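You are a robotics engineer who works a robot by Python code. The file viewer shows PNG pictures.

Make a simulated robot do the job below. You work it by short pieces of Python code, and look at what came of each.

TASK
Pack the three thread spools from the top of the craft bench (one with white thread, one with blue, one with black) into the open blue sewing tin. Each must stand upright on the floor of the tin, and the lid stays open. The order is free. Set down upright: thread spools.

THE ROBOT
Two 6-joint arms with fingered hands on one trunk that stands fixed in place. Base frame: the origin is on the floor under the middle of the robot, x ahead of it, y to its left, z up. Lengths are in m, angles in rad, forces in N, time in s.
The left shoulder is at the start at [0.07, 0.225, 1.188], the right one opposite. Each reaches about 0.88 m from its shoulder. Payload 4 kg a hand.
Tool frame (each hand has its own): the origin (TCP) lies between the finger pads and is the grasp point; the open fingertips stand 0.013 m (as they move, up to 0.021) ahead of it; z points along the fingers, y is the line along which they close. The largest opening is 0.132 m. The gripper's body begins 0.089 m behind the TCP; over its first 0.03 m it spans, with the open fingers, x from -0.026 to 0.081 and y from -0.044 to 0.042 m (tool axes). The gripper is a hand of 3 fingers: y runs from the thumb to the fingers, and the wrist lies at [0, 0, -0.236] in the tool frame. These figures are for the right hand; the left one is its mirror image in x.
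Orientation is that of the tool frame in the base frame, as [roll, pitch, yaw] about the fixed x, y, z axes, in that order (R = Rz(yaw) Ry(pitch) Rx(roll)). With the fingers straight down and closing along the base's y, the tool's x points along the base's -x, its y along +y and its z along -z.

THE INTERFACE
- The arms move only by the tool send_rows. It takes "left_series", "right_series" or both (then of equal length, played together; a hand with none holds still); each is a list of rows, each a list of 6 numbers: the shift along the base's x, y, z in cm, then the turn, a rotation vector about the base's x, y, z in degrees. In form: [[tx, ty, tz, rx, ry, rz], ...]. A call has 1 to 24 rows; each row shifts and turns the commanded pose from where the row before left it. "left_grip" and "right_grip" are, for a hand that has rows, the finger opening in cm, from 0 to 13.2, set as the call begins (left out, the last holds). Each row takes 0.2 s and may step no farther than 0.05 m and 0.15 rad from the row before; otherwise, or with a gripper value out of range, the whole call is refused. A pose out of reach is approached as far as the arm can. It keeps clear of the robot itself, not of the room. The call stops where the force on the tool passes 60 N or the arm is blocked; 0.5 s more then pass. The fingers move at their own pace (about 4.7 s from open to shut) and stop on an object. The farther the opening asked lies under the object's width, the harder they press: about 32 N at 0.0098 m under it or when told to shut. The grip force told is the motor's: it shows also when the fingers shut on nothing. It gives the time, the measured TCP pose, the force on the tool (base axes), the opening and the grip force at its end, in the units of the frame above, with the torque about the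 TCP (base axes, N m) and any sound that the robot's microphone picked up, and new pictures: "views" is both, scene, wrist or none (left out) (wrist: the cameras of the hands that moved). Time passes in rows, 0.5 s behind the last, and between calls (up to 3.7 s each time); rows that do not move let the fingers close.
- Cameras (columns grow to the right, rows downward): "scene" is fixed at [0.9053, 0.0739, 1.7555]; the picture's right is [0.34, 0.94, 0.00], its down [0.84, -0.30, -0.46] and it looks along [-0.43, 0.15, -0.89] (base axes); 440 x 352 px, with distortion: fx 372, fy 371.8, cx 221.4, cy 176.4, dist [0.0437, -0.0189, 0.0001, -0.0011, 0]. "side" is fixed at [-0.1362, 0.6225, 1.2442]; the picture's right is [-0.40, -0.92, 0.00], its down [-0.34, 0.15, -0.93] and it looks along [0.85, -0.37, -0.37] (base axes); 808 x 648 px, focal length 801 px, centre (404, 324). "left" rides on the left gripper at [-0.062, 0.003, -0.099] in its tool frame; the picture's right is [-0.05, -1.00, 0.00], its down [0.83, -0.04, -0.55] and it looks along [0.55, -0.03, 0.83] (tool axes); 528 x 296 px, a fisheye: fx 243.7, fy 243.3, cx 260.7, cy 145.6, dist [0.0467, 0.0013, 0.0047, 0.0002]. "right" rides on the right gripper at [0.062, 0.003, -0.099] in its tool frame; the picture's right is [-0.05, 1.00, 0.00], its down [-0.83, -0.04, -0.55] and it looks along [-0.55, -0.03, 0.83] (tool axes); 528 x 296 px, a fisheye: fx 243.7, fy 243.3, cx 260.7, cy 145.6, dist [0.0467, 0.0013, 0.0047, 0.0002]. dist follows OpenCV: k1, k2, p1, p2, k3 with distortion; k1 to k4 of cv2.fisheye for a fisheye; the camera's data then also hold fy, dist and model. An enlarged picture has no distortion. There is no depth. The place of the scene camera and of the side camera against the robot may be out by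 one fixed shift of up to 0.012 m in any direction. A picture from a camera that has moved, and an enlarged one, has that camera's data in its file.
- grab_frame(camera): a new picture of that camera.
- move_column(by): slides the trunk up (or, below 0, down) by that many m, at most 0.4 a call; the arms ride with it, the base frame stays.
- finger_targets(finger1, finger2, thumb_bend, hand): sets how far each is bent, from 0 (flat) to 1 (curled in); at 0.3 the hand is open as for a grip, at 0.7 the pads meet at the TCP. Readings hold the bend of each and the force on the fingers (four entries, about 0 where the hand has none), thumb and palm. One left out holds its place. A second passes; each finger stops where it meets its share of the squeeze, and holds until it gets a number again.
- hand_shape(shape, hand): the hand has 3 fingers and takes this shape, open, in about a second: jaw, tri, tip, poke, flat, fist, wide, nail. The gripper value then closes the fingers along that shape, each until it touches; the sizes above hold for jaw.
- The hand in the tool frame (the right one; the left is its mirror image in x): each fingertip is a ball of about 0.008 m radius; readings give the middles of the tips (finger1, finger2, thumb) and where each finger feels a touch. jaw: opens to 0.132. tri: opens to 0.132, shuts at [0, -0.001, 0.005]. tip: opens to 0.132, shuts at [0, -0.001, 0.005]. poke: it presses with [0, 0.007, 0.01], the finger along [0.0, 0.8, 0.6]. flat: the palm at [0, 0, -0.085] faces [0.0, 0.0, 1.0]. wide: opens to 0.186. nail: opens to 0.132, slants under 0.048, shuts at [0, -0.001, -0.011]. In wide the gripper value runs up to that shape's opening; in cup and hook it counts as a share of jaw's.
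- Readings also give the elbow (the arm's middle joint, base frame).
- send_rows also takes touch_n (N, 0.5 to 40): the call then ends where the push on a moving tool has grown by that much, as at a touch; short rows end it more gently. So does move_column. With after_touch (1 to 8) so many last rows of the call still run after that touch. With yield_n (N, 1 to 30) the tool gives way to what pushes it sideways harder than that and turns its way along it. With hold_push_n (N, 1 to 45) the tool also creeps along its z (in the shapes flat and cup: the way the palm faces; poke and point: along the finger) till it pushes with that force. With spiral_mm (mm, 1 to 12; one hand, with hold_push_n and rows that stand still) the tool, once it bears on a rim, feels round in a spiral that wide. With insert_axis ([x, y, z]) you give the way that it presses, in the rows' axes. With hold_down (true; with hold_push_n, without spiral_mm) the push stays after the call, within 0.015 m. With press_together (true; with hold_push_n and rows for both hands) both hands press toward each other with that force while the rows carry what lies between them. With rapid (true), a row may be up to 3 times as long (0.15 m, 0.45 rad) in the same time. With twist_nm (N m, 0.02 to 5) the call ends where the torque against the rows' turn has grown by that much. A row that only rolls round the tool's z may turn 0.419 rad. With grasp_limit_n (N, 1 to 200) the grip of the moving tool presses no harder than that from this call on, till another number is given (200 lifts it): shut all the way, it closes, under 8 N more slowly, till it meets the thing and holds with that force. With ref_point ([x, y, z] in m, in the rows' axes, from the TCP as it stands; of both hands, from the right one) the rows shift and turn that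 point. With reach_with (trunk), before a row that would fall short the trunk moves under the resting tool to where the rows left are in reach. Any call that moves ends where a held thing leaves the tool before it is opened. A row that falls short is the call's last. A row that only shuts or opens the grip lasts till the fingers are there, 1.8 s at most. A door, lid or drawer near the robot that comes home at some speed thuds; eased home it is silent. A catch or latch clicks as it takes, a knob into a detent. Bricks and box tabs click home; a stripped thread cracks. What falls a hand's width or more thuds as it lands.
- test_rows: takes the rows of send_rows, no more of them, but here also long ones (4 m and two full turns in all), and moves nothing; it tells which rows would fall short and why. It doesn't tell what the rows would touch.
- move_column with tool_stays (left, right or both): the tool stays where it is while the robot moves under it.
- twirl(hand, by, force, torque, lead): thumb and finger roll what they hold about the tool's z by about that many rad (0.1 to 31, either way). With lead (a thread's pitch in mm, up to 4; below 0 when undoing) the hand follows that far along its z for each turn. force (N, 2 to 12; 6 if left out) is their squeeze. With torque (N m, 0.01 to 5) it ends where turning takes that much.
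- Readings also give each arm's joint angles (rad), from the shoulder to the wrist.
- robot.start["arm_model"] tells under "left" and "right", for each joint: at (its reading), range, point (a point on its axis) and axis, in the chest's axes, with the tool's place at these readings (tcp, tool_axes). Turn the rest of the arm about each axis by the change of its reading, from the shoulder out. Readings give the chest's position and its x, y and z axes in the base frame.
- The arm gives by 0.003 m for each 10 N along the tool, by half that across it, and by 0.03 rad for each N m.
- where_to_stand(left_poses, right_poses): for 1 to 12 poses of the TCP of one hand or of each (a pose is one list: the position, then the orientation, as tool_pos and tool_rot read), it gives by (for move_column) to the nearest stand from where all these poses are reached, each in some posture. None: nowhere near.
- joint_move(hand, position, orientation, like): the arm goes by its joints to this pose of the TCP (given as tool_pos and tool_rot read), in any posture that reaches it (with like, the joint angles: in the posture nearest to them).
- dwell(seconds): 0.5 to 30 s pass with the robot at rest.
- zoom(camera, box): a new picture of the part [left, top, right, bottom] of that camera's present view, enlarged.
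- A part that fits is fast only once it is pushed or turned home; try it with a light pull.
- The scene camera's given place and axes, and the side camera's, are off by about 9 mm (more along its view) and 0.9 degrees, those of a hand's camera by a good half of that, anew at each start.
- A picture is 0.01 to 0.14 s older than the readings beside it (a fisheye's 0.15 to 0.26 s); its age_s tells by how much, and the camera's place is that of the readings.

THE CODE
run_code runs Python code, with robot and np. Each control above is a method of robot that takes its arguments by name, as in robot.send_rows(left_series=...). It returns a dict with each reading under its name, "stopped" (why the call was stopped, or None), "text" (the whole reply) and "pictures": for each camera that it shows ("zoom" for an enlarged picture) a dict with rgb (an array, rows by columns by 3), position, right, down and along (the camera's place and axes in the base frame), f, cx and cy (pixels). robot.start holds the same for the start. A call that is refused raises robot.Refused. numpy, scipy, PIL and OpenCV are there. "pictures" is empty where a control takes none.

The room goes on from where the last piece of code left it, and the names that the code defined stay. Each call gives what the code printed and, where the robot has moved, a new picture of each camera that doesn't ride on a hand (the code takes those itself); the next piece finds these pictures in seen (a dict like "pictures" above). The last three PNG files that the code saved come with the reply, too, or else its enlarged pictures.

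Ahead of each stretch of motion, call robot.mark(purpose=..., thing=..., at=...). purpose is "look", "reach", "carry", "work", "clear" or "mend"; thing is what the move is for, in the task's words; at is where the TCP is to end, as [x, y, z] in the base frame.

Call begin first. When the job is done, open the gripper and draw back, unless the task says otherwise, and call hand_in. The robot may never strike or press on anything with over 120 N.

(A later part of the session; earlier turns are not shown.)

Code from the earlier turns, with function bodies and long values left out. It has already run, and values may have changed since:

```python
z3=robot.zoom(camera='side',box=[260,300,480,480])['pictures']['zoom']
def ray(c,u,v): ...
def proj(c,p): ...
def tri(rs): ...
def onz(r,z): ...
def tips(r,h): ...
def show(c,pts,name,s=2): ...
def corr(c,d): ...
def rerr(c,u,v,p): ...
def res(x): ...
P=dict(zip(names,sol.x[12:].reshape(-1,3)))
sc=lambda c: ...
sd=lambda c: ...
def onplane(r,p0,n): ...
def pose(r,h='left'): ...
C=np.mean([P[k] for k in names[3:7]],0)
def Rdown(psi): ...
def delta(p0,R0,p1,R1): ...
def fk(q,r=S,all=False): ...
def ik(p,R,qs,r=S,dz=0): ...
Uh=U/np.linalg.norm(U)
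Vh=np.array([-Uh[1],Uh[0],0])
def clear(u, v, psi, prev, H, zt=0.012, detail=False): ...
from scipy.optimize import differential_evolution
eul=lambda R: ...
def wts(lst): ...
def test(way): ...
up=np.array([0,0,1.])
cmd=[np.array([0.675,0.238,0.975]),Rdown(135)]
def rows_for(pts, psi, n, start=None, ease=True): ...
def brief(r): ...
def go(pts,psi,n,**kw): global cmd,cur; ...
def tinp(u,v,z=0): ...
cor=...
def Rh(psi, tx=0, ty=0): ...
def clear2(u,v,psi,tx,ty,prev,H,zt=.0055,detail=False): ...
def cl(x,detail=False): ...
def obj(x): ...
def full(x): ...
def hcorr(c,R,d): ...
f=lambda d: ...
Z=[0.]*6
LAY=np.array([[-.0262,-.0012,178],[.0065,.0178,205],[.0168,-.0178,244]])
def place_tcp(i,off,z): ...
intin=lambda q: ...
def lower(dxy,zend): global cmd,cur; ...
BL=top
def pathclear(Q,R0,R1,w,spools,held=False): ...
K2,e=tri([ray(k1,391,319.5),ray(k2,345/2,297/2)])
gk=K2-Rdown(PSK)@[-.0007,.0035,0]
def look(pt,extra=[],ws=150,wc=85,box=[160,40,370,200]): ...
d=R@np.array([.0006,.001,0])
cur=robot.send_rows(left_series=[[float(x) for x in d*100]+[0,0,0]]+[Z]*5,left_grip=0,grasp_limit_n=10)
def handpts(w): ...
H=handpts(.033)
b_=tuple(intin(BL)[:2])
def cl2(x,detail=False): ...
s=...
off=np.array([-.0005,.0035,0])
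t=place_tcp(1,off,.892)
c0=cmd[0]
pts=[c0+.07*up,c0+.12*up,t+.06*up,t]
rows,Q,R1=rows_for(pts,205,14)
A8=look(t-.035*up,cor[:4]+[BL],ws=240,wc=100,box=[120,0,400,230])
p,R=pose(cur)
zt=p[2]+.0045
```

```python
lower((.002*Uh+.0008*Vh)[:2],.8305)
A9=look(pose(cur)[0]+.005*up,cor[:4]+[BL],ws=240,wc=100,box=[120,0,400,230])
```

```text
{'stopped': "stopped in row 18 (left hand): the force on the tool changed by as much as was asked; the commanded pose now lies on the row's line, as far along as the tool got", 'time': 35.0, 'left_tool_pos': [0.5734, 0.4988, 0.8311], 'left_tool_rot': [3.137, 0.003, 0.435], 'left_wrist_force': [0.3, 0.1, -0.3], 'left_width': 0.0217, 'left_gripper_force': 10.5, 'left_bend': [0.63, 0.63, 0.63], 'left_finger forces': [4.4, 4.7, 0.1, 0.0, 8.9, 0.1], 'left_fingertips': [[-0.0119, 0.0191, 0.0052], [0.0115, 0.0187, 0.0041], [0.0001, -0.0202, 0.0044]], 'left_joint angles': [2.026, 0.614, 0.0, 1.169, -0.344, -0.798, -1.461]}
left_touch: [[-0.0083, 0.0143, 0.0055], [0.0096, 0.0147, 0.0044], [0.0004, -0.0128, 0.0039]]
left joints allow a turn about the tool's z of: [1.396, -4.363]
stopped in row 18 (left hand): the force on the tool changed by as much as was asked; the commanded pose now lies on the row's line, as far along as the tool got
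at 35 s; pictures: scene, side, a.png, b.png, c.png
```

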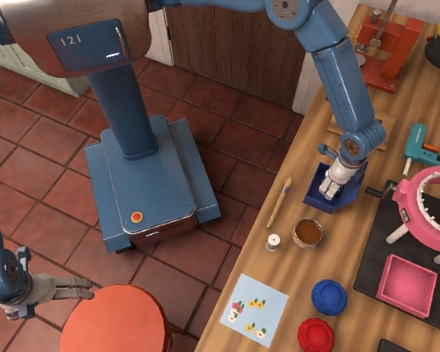

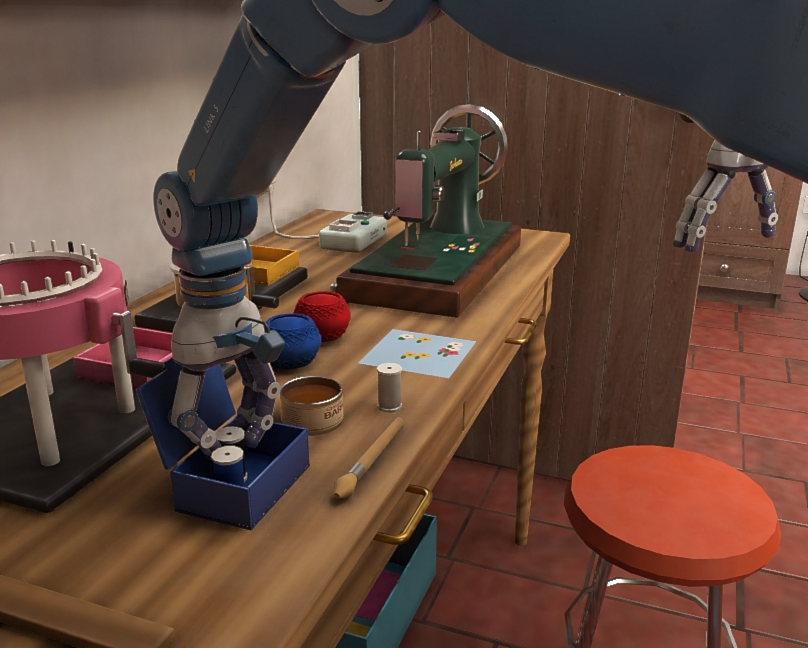

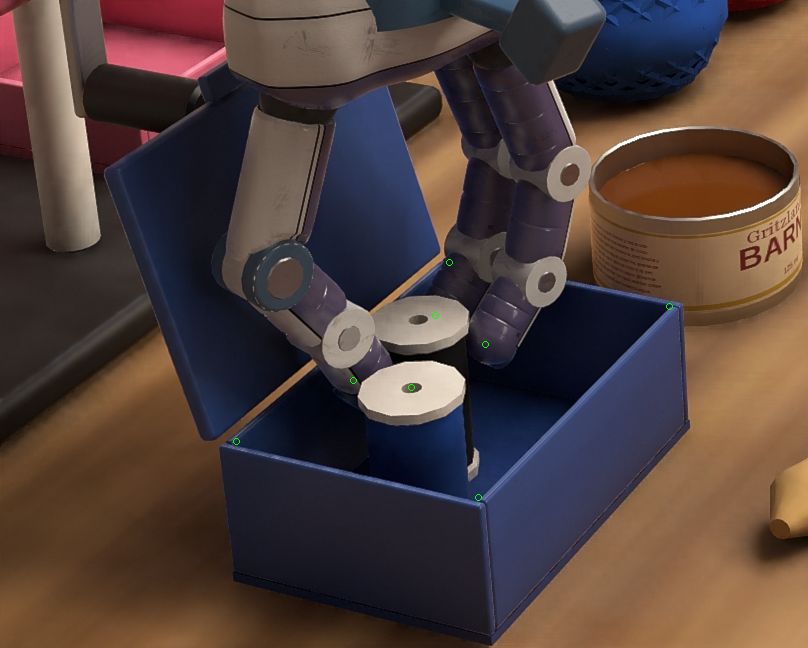

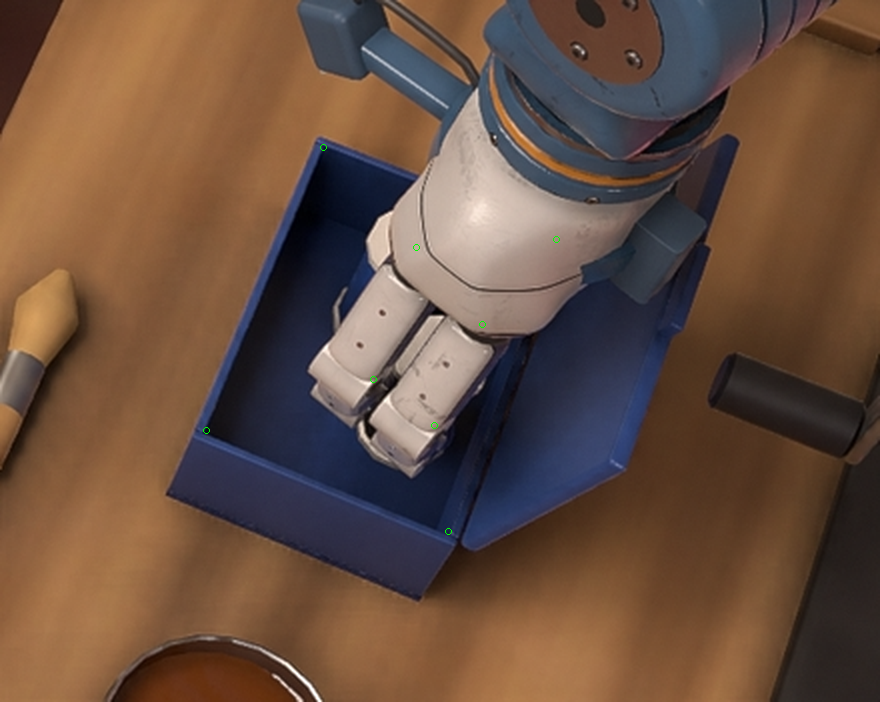

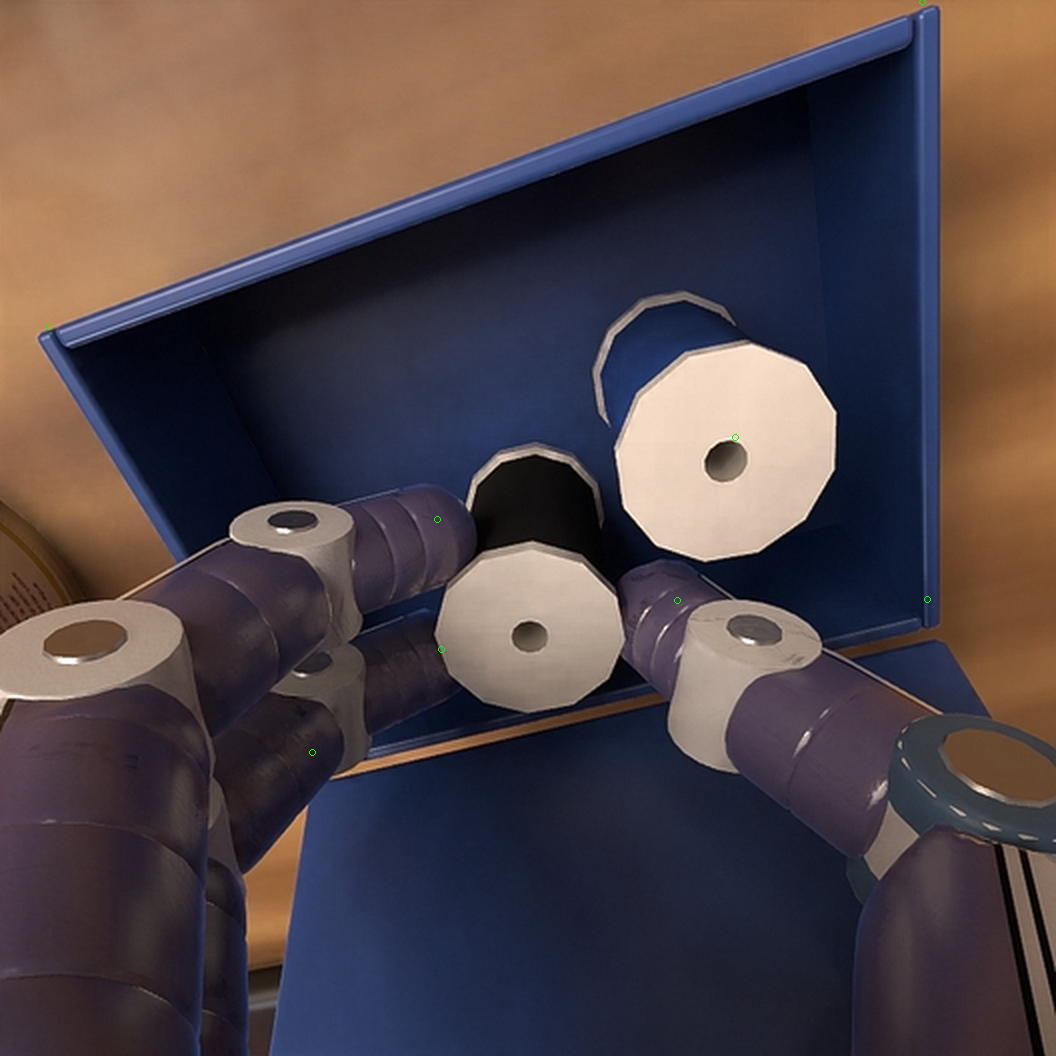

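```python
p,R=pose(cur)
robot.mark(purpose='clear',thing='black thread spool',at=[float(cmd[0][0]),float(cmd[0][1]),0.855])
sh=R@np.array([0,.0012,0]);sh[2]=0
cur=robot.send_rows(left_series=[[float(x) for x in sh*100]+[0,0,0],Z],left_grip=3.45);cmd[0]=cmd[0]+sh;brief(cur)
A10=look(pose(cur)[0]+.005*up,cor[:4]+[BL],ws=240,wc=100,box=[160,40,370,200])
```

```text
{'stopped': None, 'time': 36.3, 'left_tool_pos': [0.5753, 0.4966, 0.8314], 'left_tool_rot': [3.139, 0.003, 0.435], 'left_wrist_force': [-0.6, 0.1, -0.2], 'left_width': 0.0343, 'left_gripper_force': 0.2, 'left_bend': [0.59, 0.59, 0.6], 'left_finger forces': [0.0, 0.0, 0.0, 0.1, 0.0, 0.1], 'left_fingertips': [[-0.0117, 0.0257, 0.0053], [0.0124, 0.0256, 0.0046], [0.0001, -0.0268, 0.0035]], 'left_joint angles': [2.023, 0.611, 0.0, 1.166, -0.339, -0.799, -1.459]}
left joints allow a turn about the tool's z of: [1.396, -4.363]
at 36 s; pictures: scene, side, a.png, b.png, c.png
```

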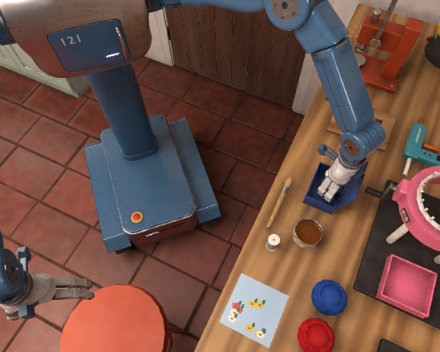

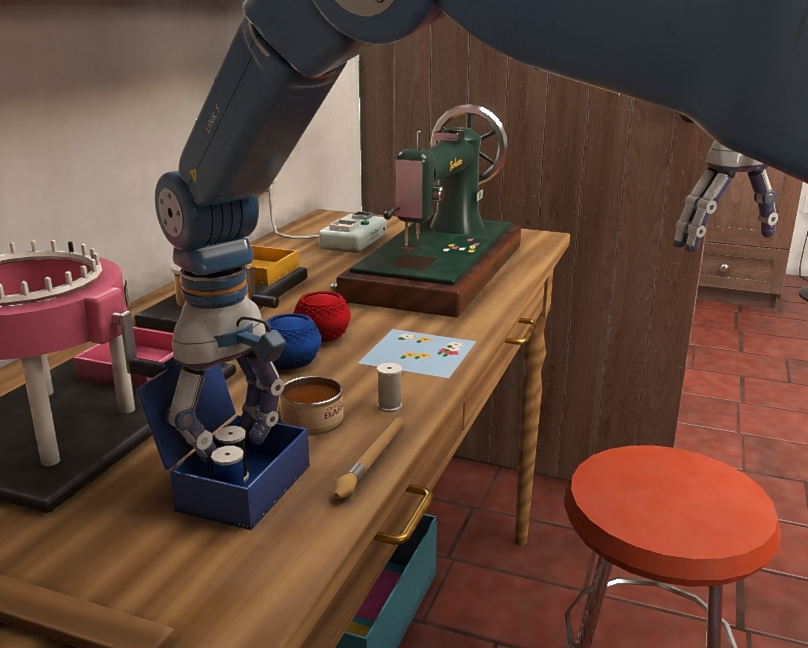

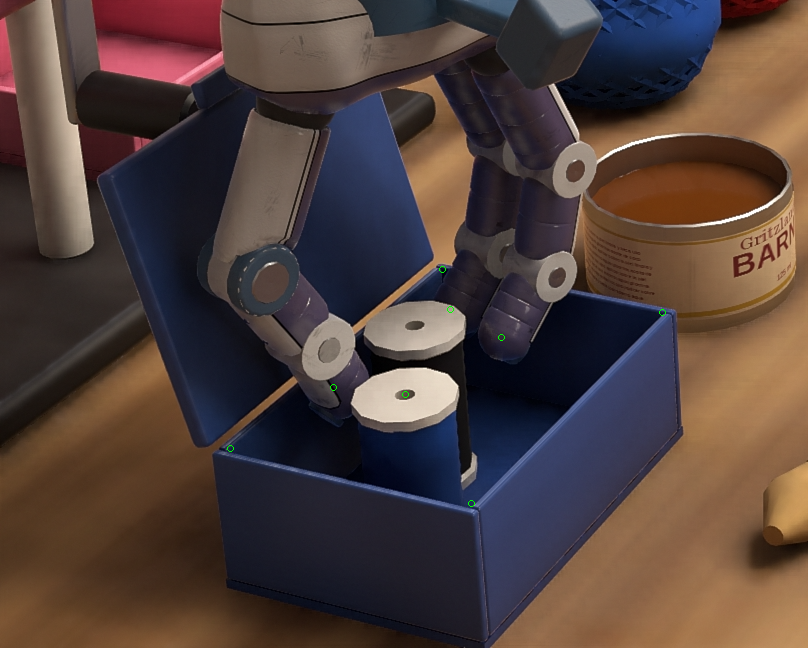

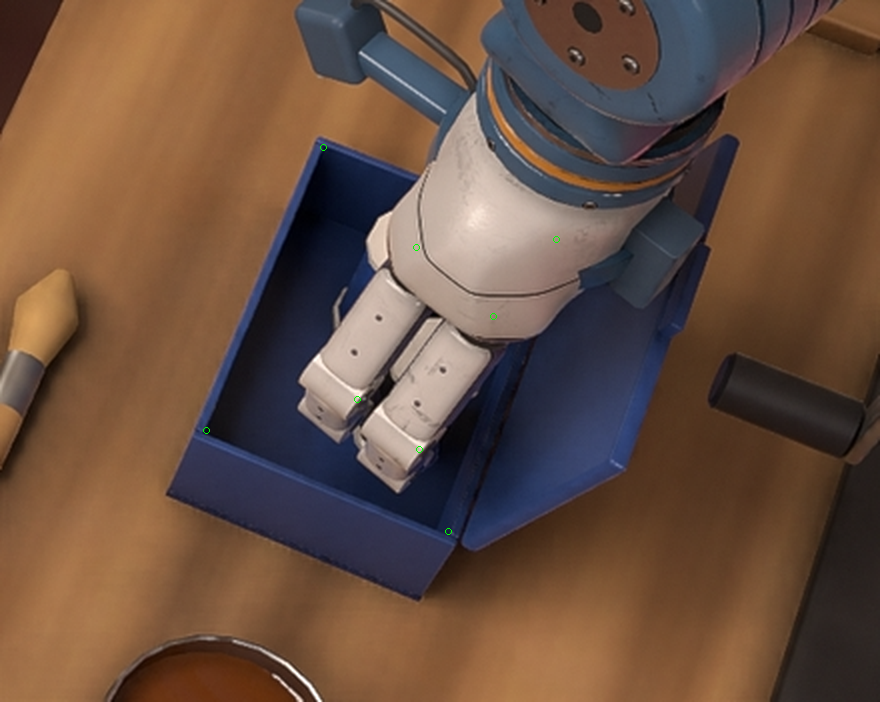

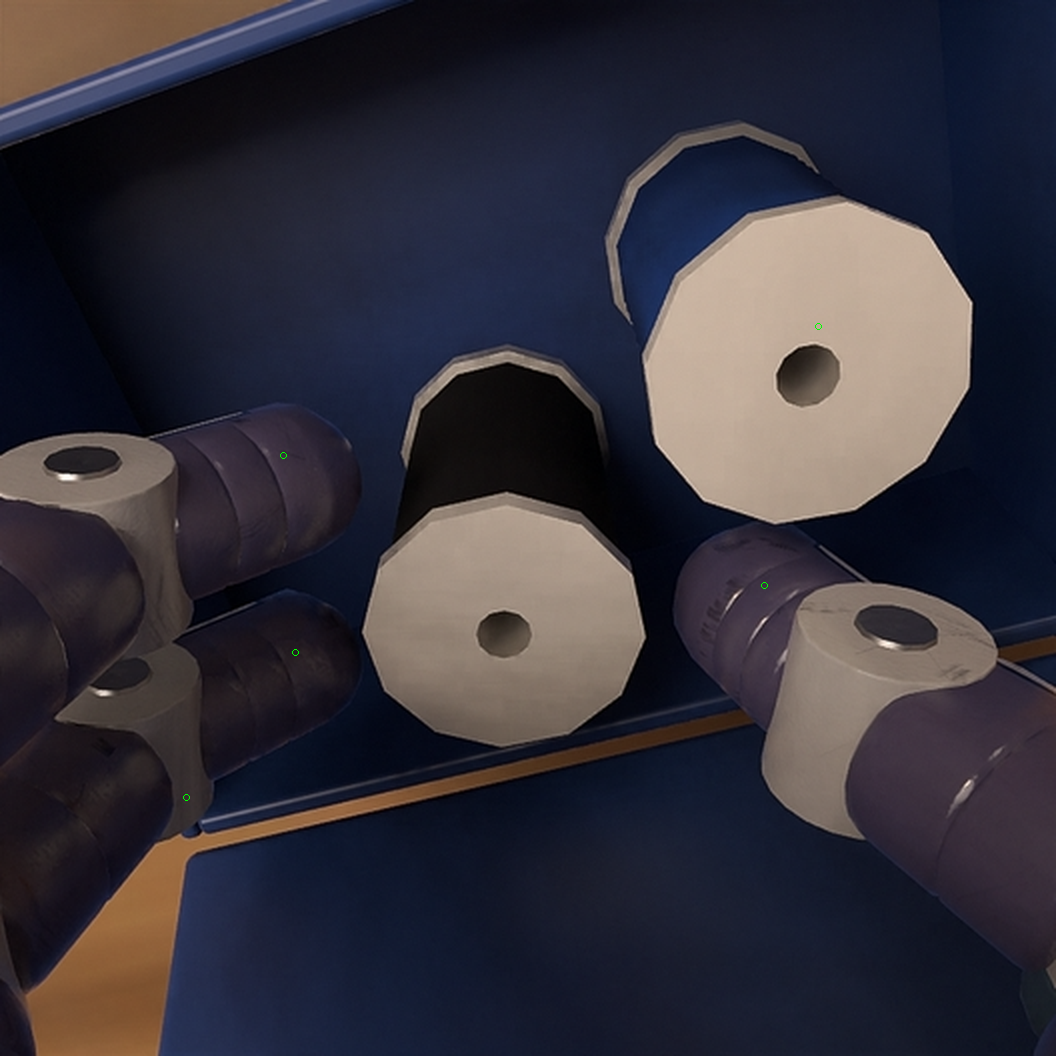

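```python
p,R=pose(cur)
BK=onz(ray(A10[0],415,325.5),BL[2]);print(intin(BK),R.T@(BK-p))
gaps=[np.linalg.norm((t_-s_)[:2])-rr-.0152 for s_ in(BK,BL) for t_,rr in zip(tips(cur,'left'),(.0078,.0078,.009))];print(np.round(gaps,4))
w3=robot.zoom(camera='side',box=[260,300,480,480])['pictures']['zoom']
dif=np.abs(w3['rgb'][220:410,425:525].astype(float)-z3['rgb'][220:410,425:525]).mean();print('white patch diff',dif)
PSW=225
gw=P['white']-Rdown(PSW)@[-.0005,.003,0];gw[2]=.8290
if min(gaps)>.001 and dif<10:
    cur=robot.send_rows(left_series=[[0,0,z,0,0,0] for z in(.3,.5,.7,.9)]);cmd[0]=cmd[0]+.024*up;brief(cur)
    robot.mark(purpose='reach',thing='white thread spool',at=[float(x) for x in gw])
    pts=[cmd[0]+.035*up-.01*Vh,gw+.06*up,gw+.075*up,gw]
    rows,Q,R1=rows_for(pts,PSW,15);pathclear(Q,cmd[1],R1,.044,[BL,BK,P['white']])
    go(pts,PSW,15,left_grip=4.4)
    A11=look(gw,[P['white']],ws=160,wc=90)
```

```text
[0.0072 0.0176 0.01  ] [-0.0014  0.0023 -0.005 ]
[0.0026 0.0041 0.0049 0.0302 0.0428 0.0069]
white patch diff 2.3490350877192983
{'stopped': None, 'time': 37.6, 'left_tool_pos': [0.5757, 0.4969, 0.8546], 'left_tool_rot': [3.137, 0.001, 0.437], 'left_wrist_force': [-0.3, -0.4, -0.1], 'left_width': 0.0338, 'left_gripper_force': 0.0, 'left_bend': [0.59, 0.6, 0.6], 'left_finger forces': [0.0, 0.0, 0.0, 0.0, 0.1, 0.1], 'left_fingertips': [[-0.0117, 0.0257, 0.0053], [0.0124, 0.0256, 0.0046], [0.0001, -0.0268, 0.0035]], 'left_joint angles': [2.089, 0.623, 0.0, 1.196, -0.384, -0.833, -1.431]}
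left joints allow a turn about the tool's z of: [1.396, -4.363]
[0.006 0.02  0.029] lid 0.009 box 0.014 [0.013 0.012 0.16 ]
[0.009 0.017 0.035] lid 0.014 box 0.021 [0.016 0.016 0.159]
[0.018 0.012 0.041] lid 0.021 box 0.027 [0.021 0.018 0.151]
[0.031 0.005 0.046] lid 0.030 box 0.032 [0.027 0.023 0.139]
[ 0.047 -0.002  0.05 ] lid 0.039 box 0.037 [0.037 0.027 0.123]
[ 0.066 -0.011  0.054] lid 0.049 box 0.041 [0.053 0.035 0.106]
[ 0.088 -0.021  0.057] lid 0.060 box 0.044 [0.073 0.052 0.089]
[ 0.111 -0.03   0.059] lid 0.073 box 0.049 [0.096 0.073 0.069]
[ 0.134 -0.04   0.061] lid 0.090 box 0.062 [0.12  0.096 0.051]
[ 0.157 -0.05   0.061] lid 0.108 box 0.078 [0.144 0.12  0.04 ]
[ 0.179 -0.059  0.059] lid 0.126 box 0.096 [0.166 0.141 0.037]
[ 0.198 -0.066  0.052] lid 0.141 box 0.111 [0.18  0.158 0.031]
[ 0.208 -0.071  0.037] lid 0.148 box 0.117 [0.184 0.161 0.019]
[ 0.21  -0.071  0.022] lid 0.147 box 0.113 [0.181 0.158 0.009]
[ 0.21  -0.072  0.01 ] lid 0.145 box 0.107 [0.178 0.154 0.006]
[ 0.21  -0.072  0.003] lid 0.144 box 0.104 [0.176 0.153 0.006]
{'stopped': None, 'time': 41.2, 'left_tool_pos': [0.6548, 0.2897, 0.8297], 'left_tool_rot': [-3.141, 0.0, 0.786], 'left_wrist_force': [0.2, -0.8, -0.2], 'left_width': 0.0433, 'left_gripper_force': 0.0, 'left_bend': [0.57, 0.57, 0.57], 'left_finger forces': [0.1, 0.0, 0.0, 0.0, 0.0, 0.0], 'left_fingertips': [[-0.0118, 0.0307, 0.005], [0.0117, 0.03, 0.0046], [-0.0001, -0.0309, 0.0046]], 'left_joint angles': [1.92, 0.129, 0.0, 1.08, -0.058, -0.82, -0.869]}
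left joints allow a turn about the tool's z of: [2.094, -3.84]
aim [0.6561 0.2875 0.829 ]
at 41 s; pictures: scene, side, a.png, b.png, c.png
```

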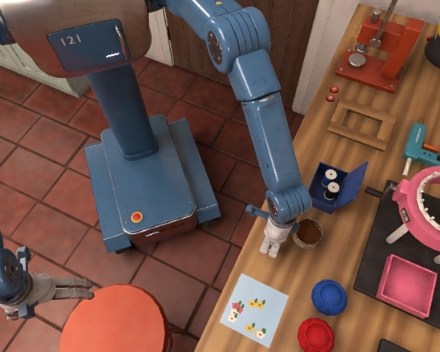

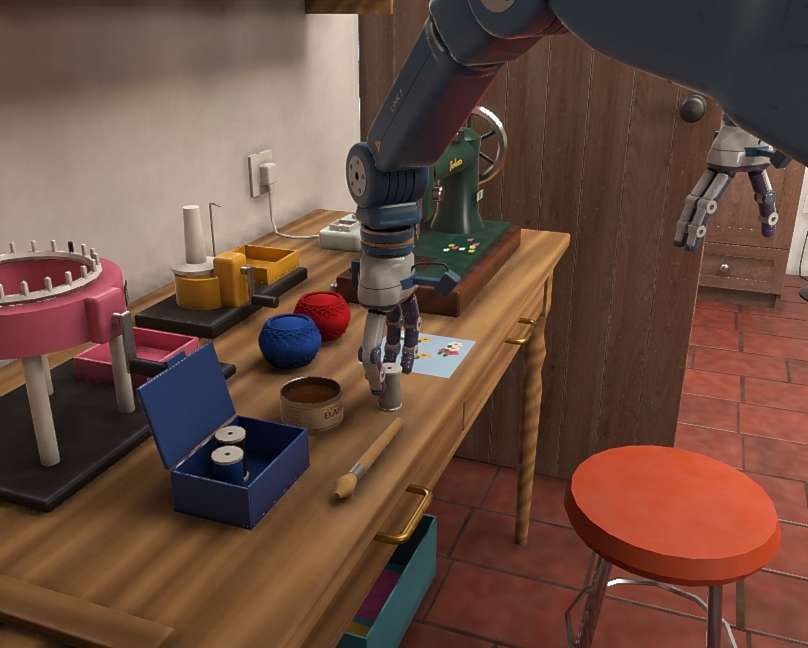

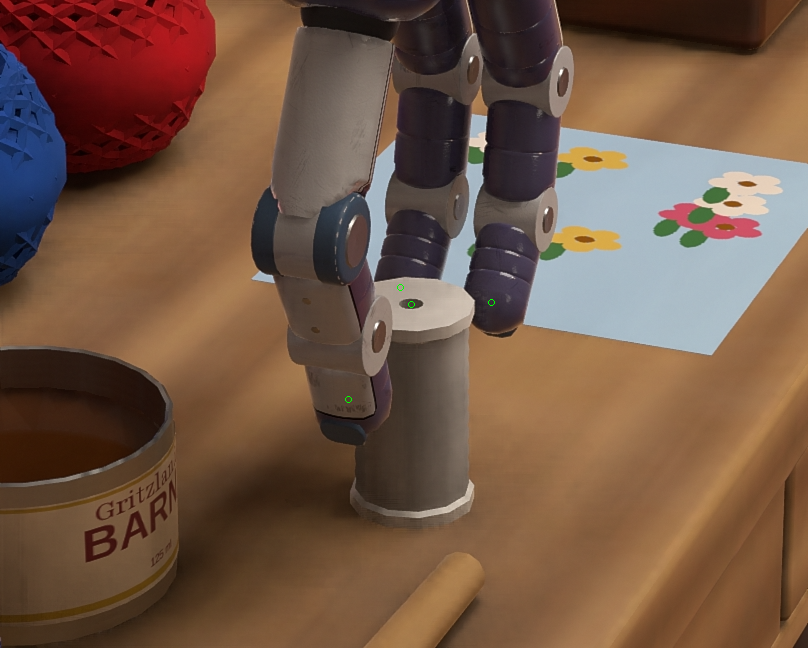

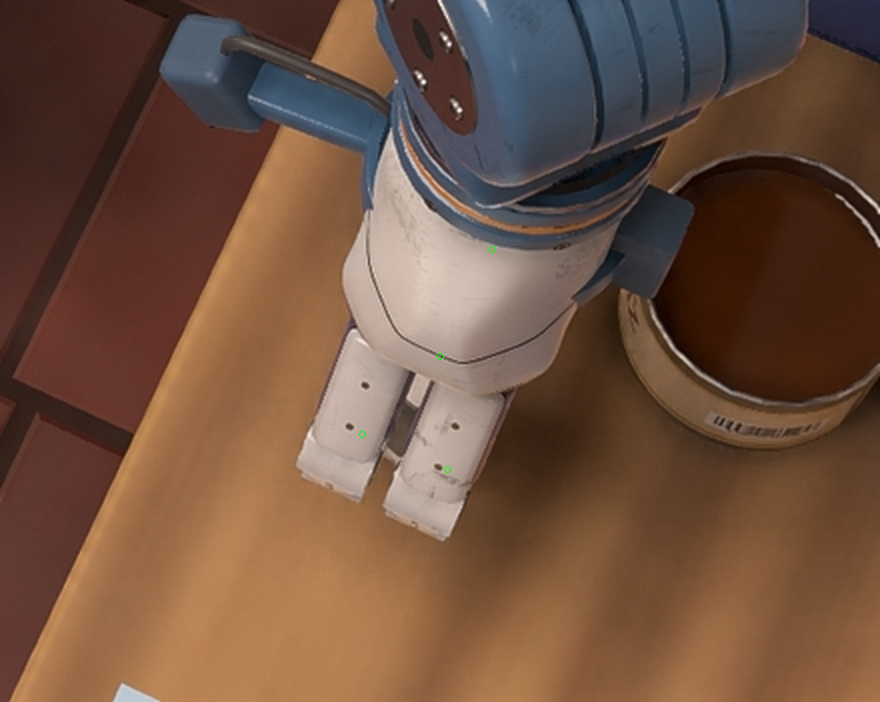

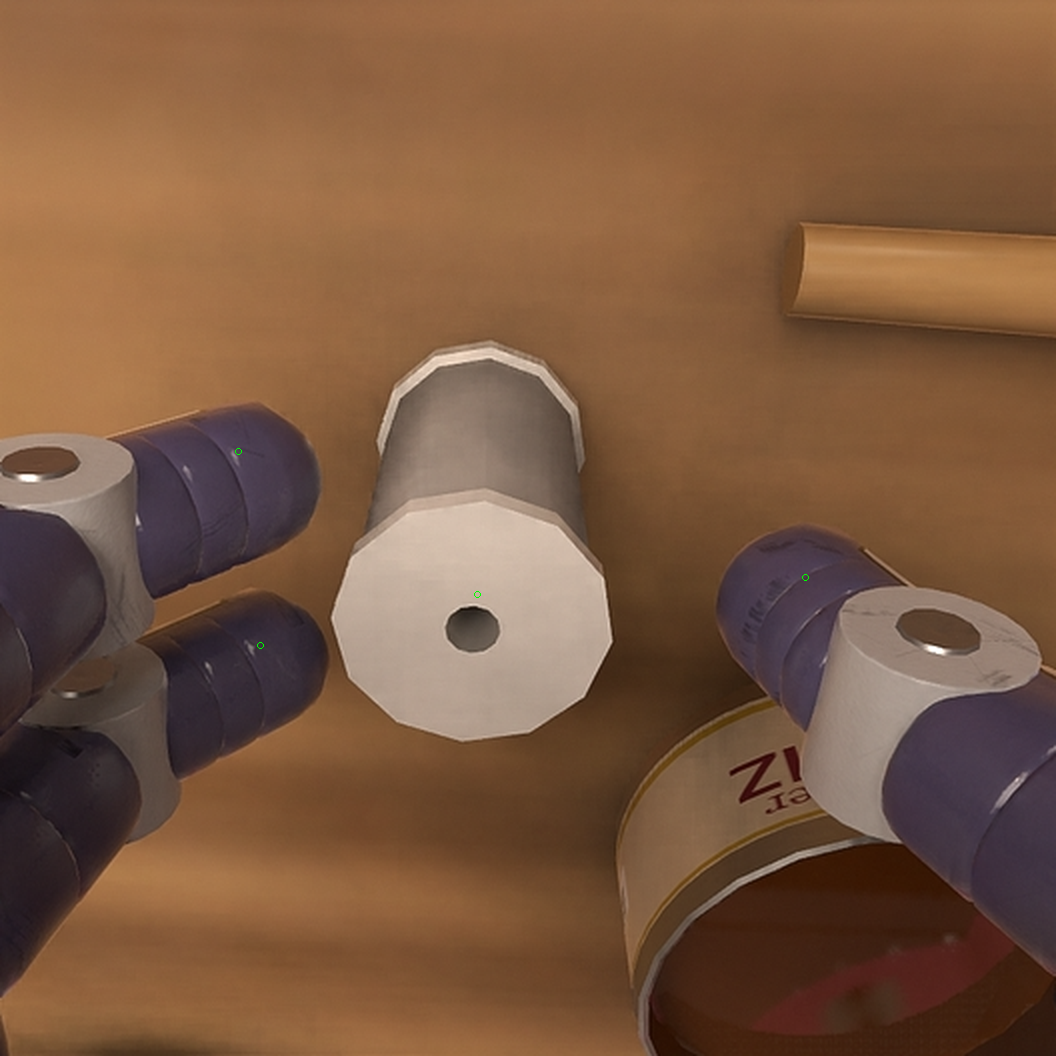

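```python
p,R=pose(cur)
d=R@np.array([0,.0022,0]);d[2]=-.0005
cur=robot.send_rows(left_series=[[float(x) for x in d*100]+[0,0,0]]+[Z]*5,left_grip=0,grasp_limit_n=10);cmd[0]=cmd[0]+d
brief(cur)
A12=look(gw,[P['white']],ws=160,wc=90)
H=handpts(.0345);k_=tuple(intin(BK)[:2])
s=differential_evolution(lambda x:-clear2(*x,0,0,[b_,k_],H,.0055),[(0,.035),(-.023,-.005),(200,270)],seed=0,tol=1e-4,polish=False)
print(s.x,clear2(*s.x,0,0,[b_,k_],H,.0055,True));LAY[2]=s.x
```

```text
{'stopped': None, 'time': 42.9, 'left_tool_pos': [0.6562, 0.2871, 0.8281], 'left_tool_rot': [-3.141, 0.002, 0.784], 'left_wrist_force': [-0.4, -0.2, -0.2], 'left_width': 0.0204, 'left_gripper_force': 7.7, 'left_bend': [0.63, 0.63, 0.64], 'left_finger forces': [3.6, 4.1, 0.0, 0.0, 7.4, 0.0], 'left_fingertips': [[-0.0122, 0.0193, 0.0048], [0.0121, 0.0202, 0.0056], [0.0001, -0.0183, 0.0037]], 'left_joint angles': [1.913, 0.124, 0.0, 1.072, -0.054, -0.824, -0.867]}
left_touch: [[-0.0081, 0.0146, 0.0054], [0.0066, 0.0162, 0.0044], [0.0006, -0.0114, 0.0042]]
left joints allow a turn about the tool's z of: [2.094, -3.84]
[  0.0158  -0.0182 240.5949] {'wall': 0.0037, 'lid': 0.0295, 'sp_wall': 0.0037, 'sp0': 0.0096, 'f0': 0.0037, 'sp1': 0.0037, 'f1': 0.0081}
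at 43 s; pictures: scene, side, a.png, b.png, c.png
```

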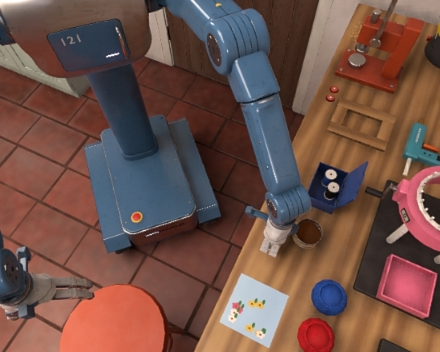

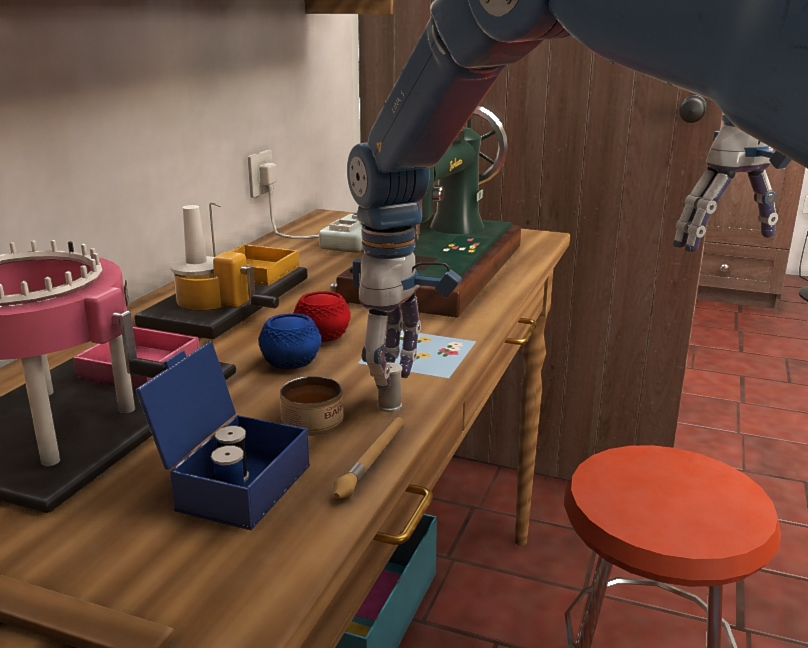

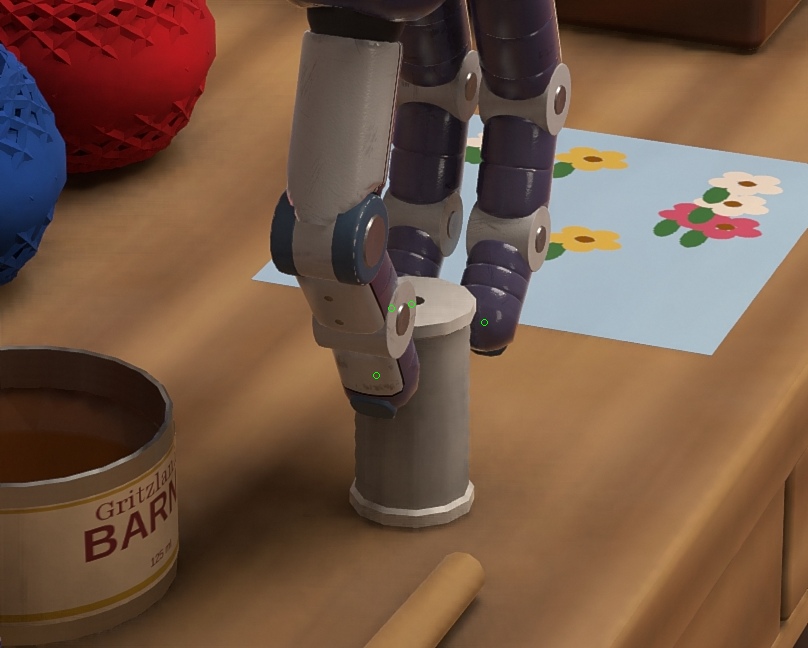

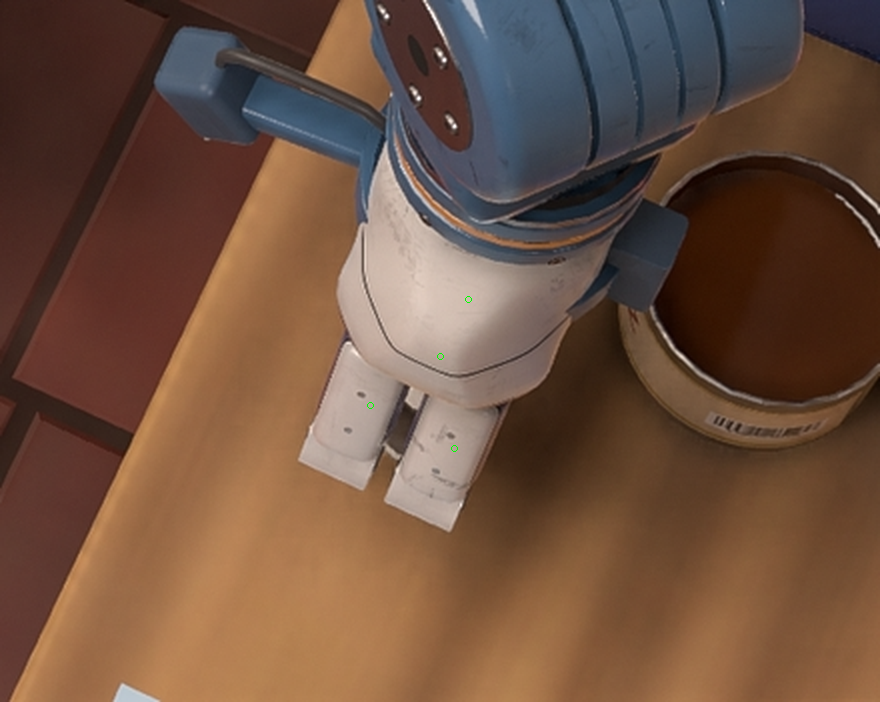

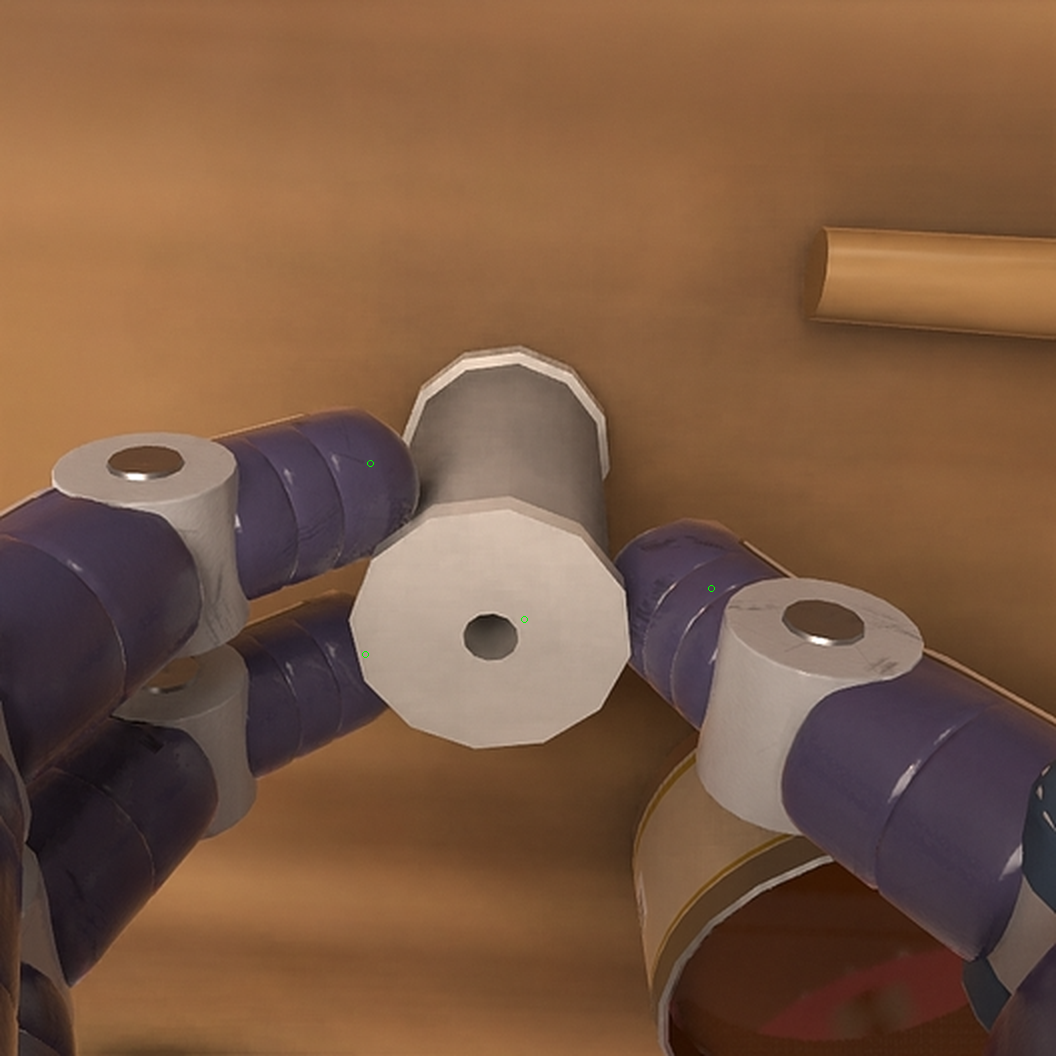

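```python
off=np.array([-.001,.0035,0])
t=place_tcp(2,off,.892);c0=cmd[0]
pts=[c0+.07*up,c0+.11*up,t+.045*up,t]
robot.mark(purpose='carry',thing='white thread spool',at=[float(t[0]),float(t[1]),0.831])
go(pts,float(LAY[2,2]),14)
A13=look(t-.035*up,cor[:4]+[BL,BK],ws=240,wc=100,box=[120,0,400,230])
```

```text
{'stopped': None, 'time': 46.1, 'left_tool_pos': [0.5534, 0.4651, 0.8919], 'left_tool_rot': [-3.138, 0.005, 1.053], 'left_wrist_force': [-1.2, 0.0, 0.7], 'left_width': 0.0205, 'left_gripper_force': 10.2, 'left_bend': [0.63, 0.63, 0.64], 'left_finger forces': [5.2, 4.6, 0.0, 0.0, 9.5, 0.0], 'left_fingertips': [[-0.0122, 0.0193, 0.0048], [0.0122, 0.0204, 0.0054], [0.0001, -0.0183, 0.0037]], 'left_joint angles': [2.286, 0.653, 0.0, 1.428, -0.562, -0.82, -0.639]}
left_touch: [[-0.0092, 0.0139, 0.0054], [0.0069, 0.0157, 0.0052], [0.0007, -0.0123, 0.005]]
left joints allow a turn about the tool's z of: [2.269, -3.665]
aim [0.5533 0.4652 0.892 ]
at 46 s; pictures: scene, side, a.png, b.png, c.png
```

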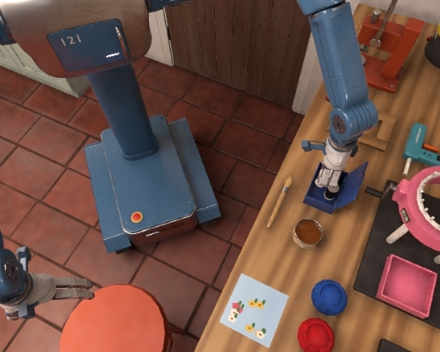

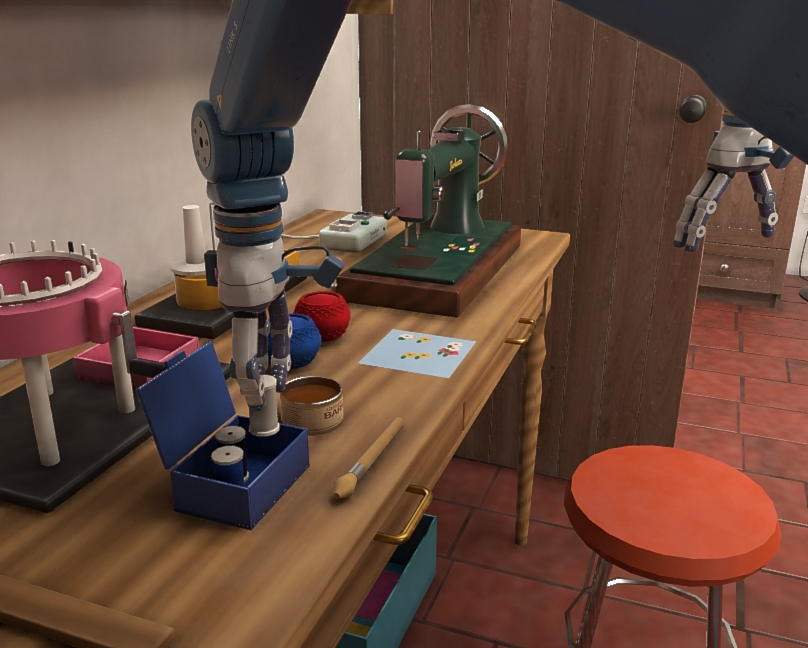

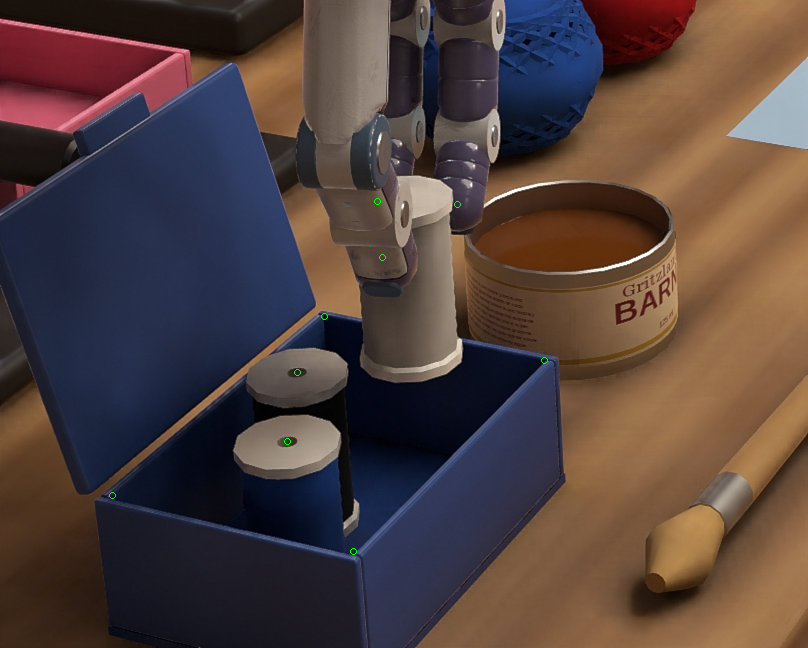

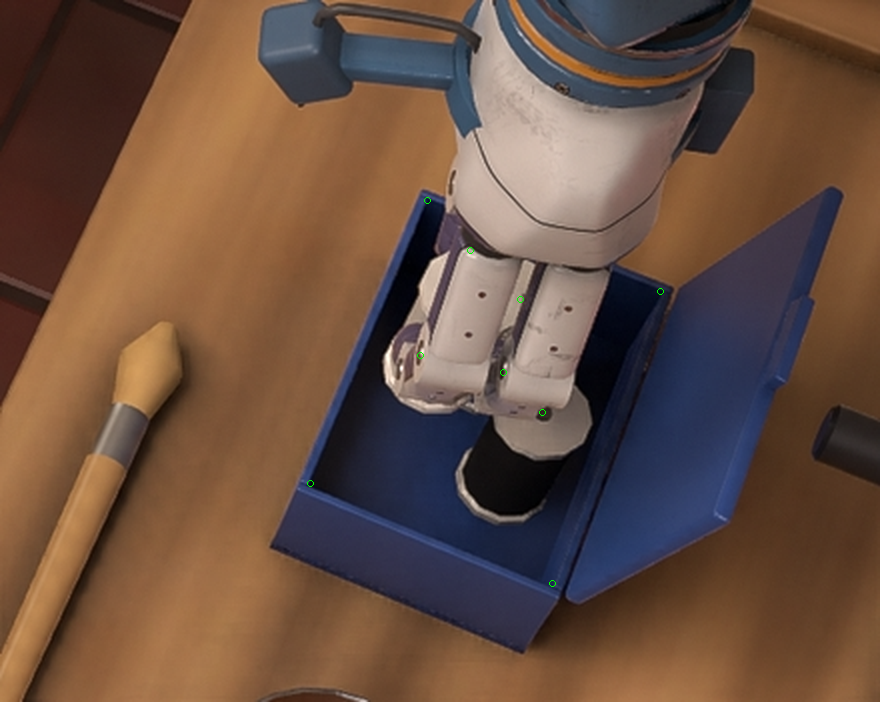

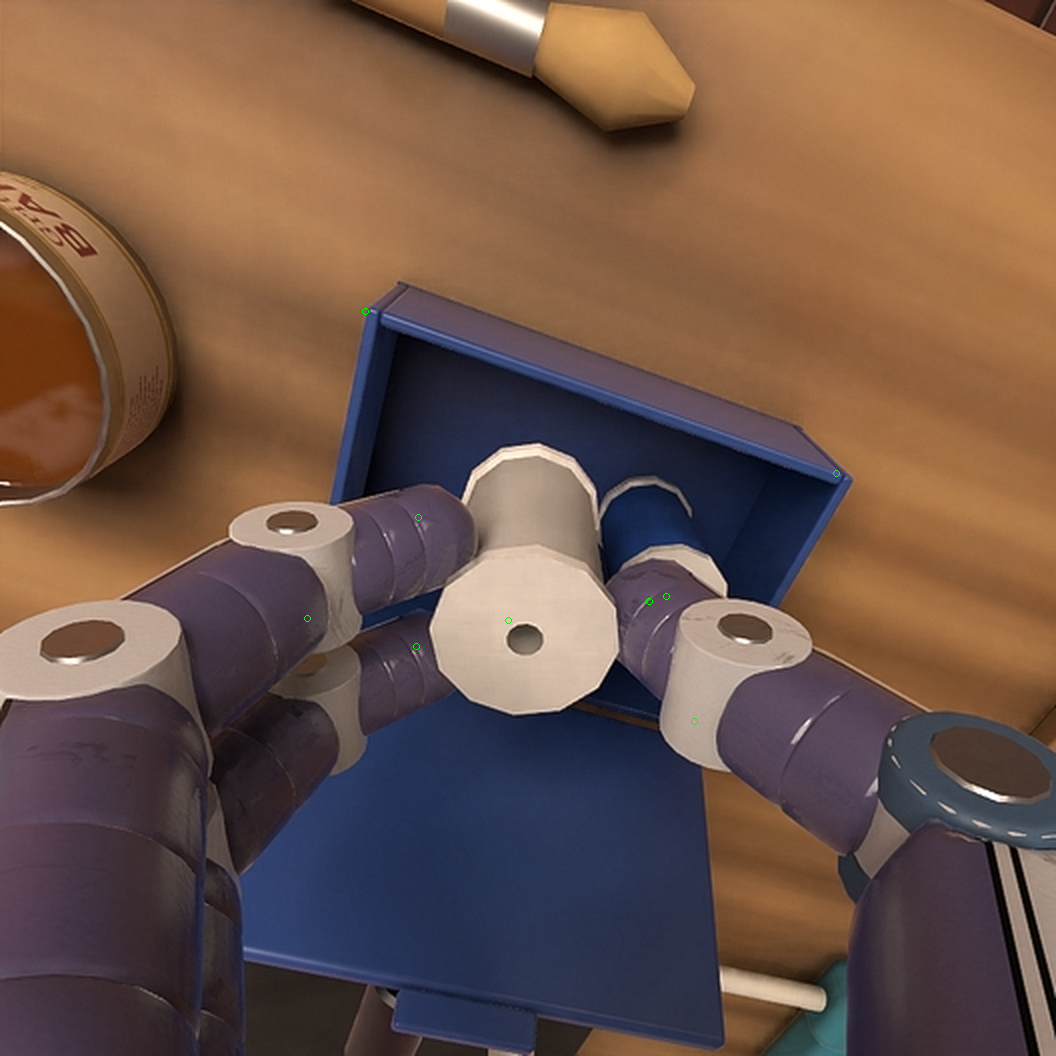

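```python
p,R=pose(cur);zt=p[2]+.005
print('tcp',intin(p))
print('hand top',intin(onz(ray(A13[2],525/2,639/2),zt)),'bot',intin(onz(ray(A13[2],531/2,511/2),zt-.049)))
for u,v in[(380,325),(838,484)]:print('corner',intin(onz(ray(A13[2],u/2,v/2),C[2])))
print('side bot',intin(onz(ray(A13[0],411.5,354),zt-.0505)), intin(onplane(ray(A13[0],411.5,354),tinp(.0145,0),Uh)))
print('tri bot',intin(tri([ray(A13[0],411.5,354),ray(A13[1],432/2,369/2)])[0]))
print('black',intin(tri([ray(A13[0],297,372.5),ray(A13[1],543/2,414/2)])[0]))
print([intin(x) for x in tips(cur,'left')])
```

```text
tcp [ 0.0123 -0.0181  0.0655]
hand top [ 0.0134 -0.0147  0.0705] bot [ 0.0124 -0.0161  0.0215]
corner [ 0.0527 -0.0373  0.    ]
corner [-0.0577 -0.0369  0.    ]
side bot [ 0.0138 -0.0181  0.02  ] [ 0.0145 -0.0177  0.0196]
tri bot [ 0.0135 -0.0185  0.0203]
black [0.0076 0.0178 0.0098]
[array([ 0.0341, -0.0249,  0.0607]), array([ 0.0287, -0.001 ,  0.06  ]), array([-0.0054, -0.0228,  0.0619])]
at 46 s; pictures: none, as the robot has not moved
```

```python
lower((.002*Uh)[:2],.8303)
A14=look(pose(cur)[0]+.005*up,cor[:4]+[BL,BK],ws=240,wc=100,box=[120,0,400,230])
```

```text
{'stopped': None, 'time': 49.9, 'left_tool_pos': [0.5539, 0.4644, 0.83], 'left_tool_rot': [-3.138, 0.003, 1.053], 'left_wrist_force': [-0.6, -0.2, 0.0], 'left_width': 0.0205, 'left_gripper_force': 10.1, 'left_bend': [0.63, 0.63, 0.64], 'left_finger forces': [5.2, 4.7, 0.0, 0.0, 9.6, 0.0], 'left_fingertips': [[-0.0122, 0.0193, 0.0048], [0.0122, 0.0204, 0.0054], [0.0001, -0.0183, 0.0037]], 'left_joint angles': [2.115, 0.616, 0.0, 1.365, -0.463, -0.707, -0.703]}
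left_touch: [[-0.0088, 0.0141, 0.0051], [0.0065, 0.0156, 0.0052], [0.0009, -0.0119, 0.0039]]
left joints allow a turn about the tool's z of: [2.269, -3.665]
at 50 s; pictures: scene, side, a.png, b.png, c.png
```

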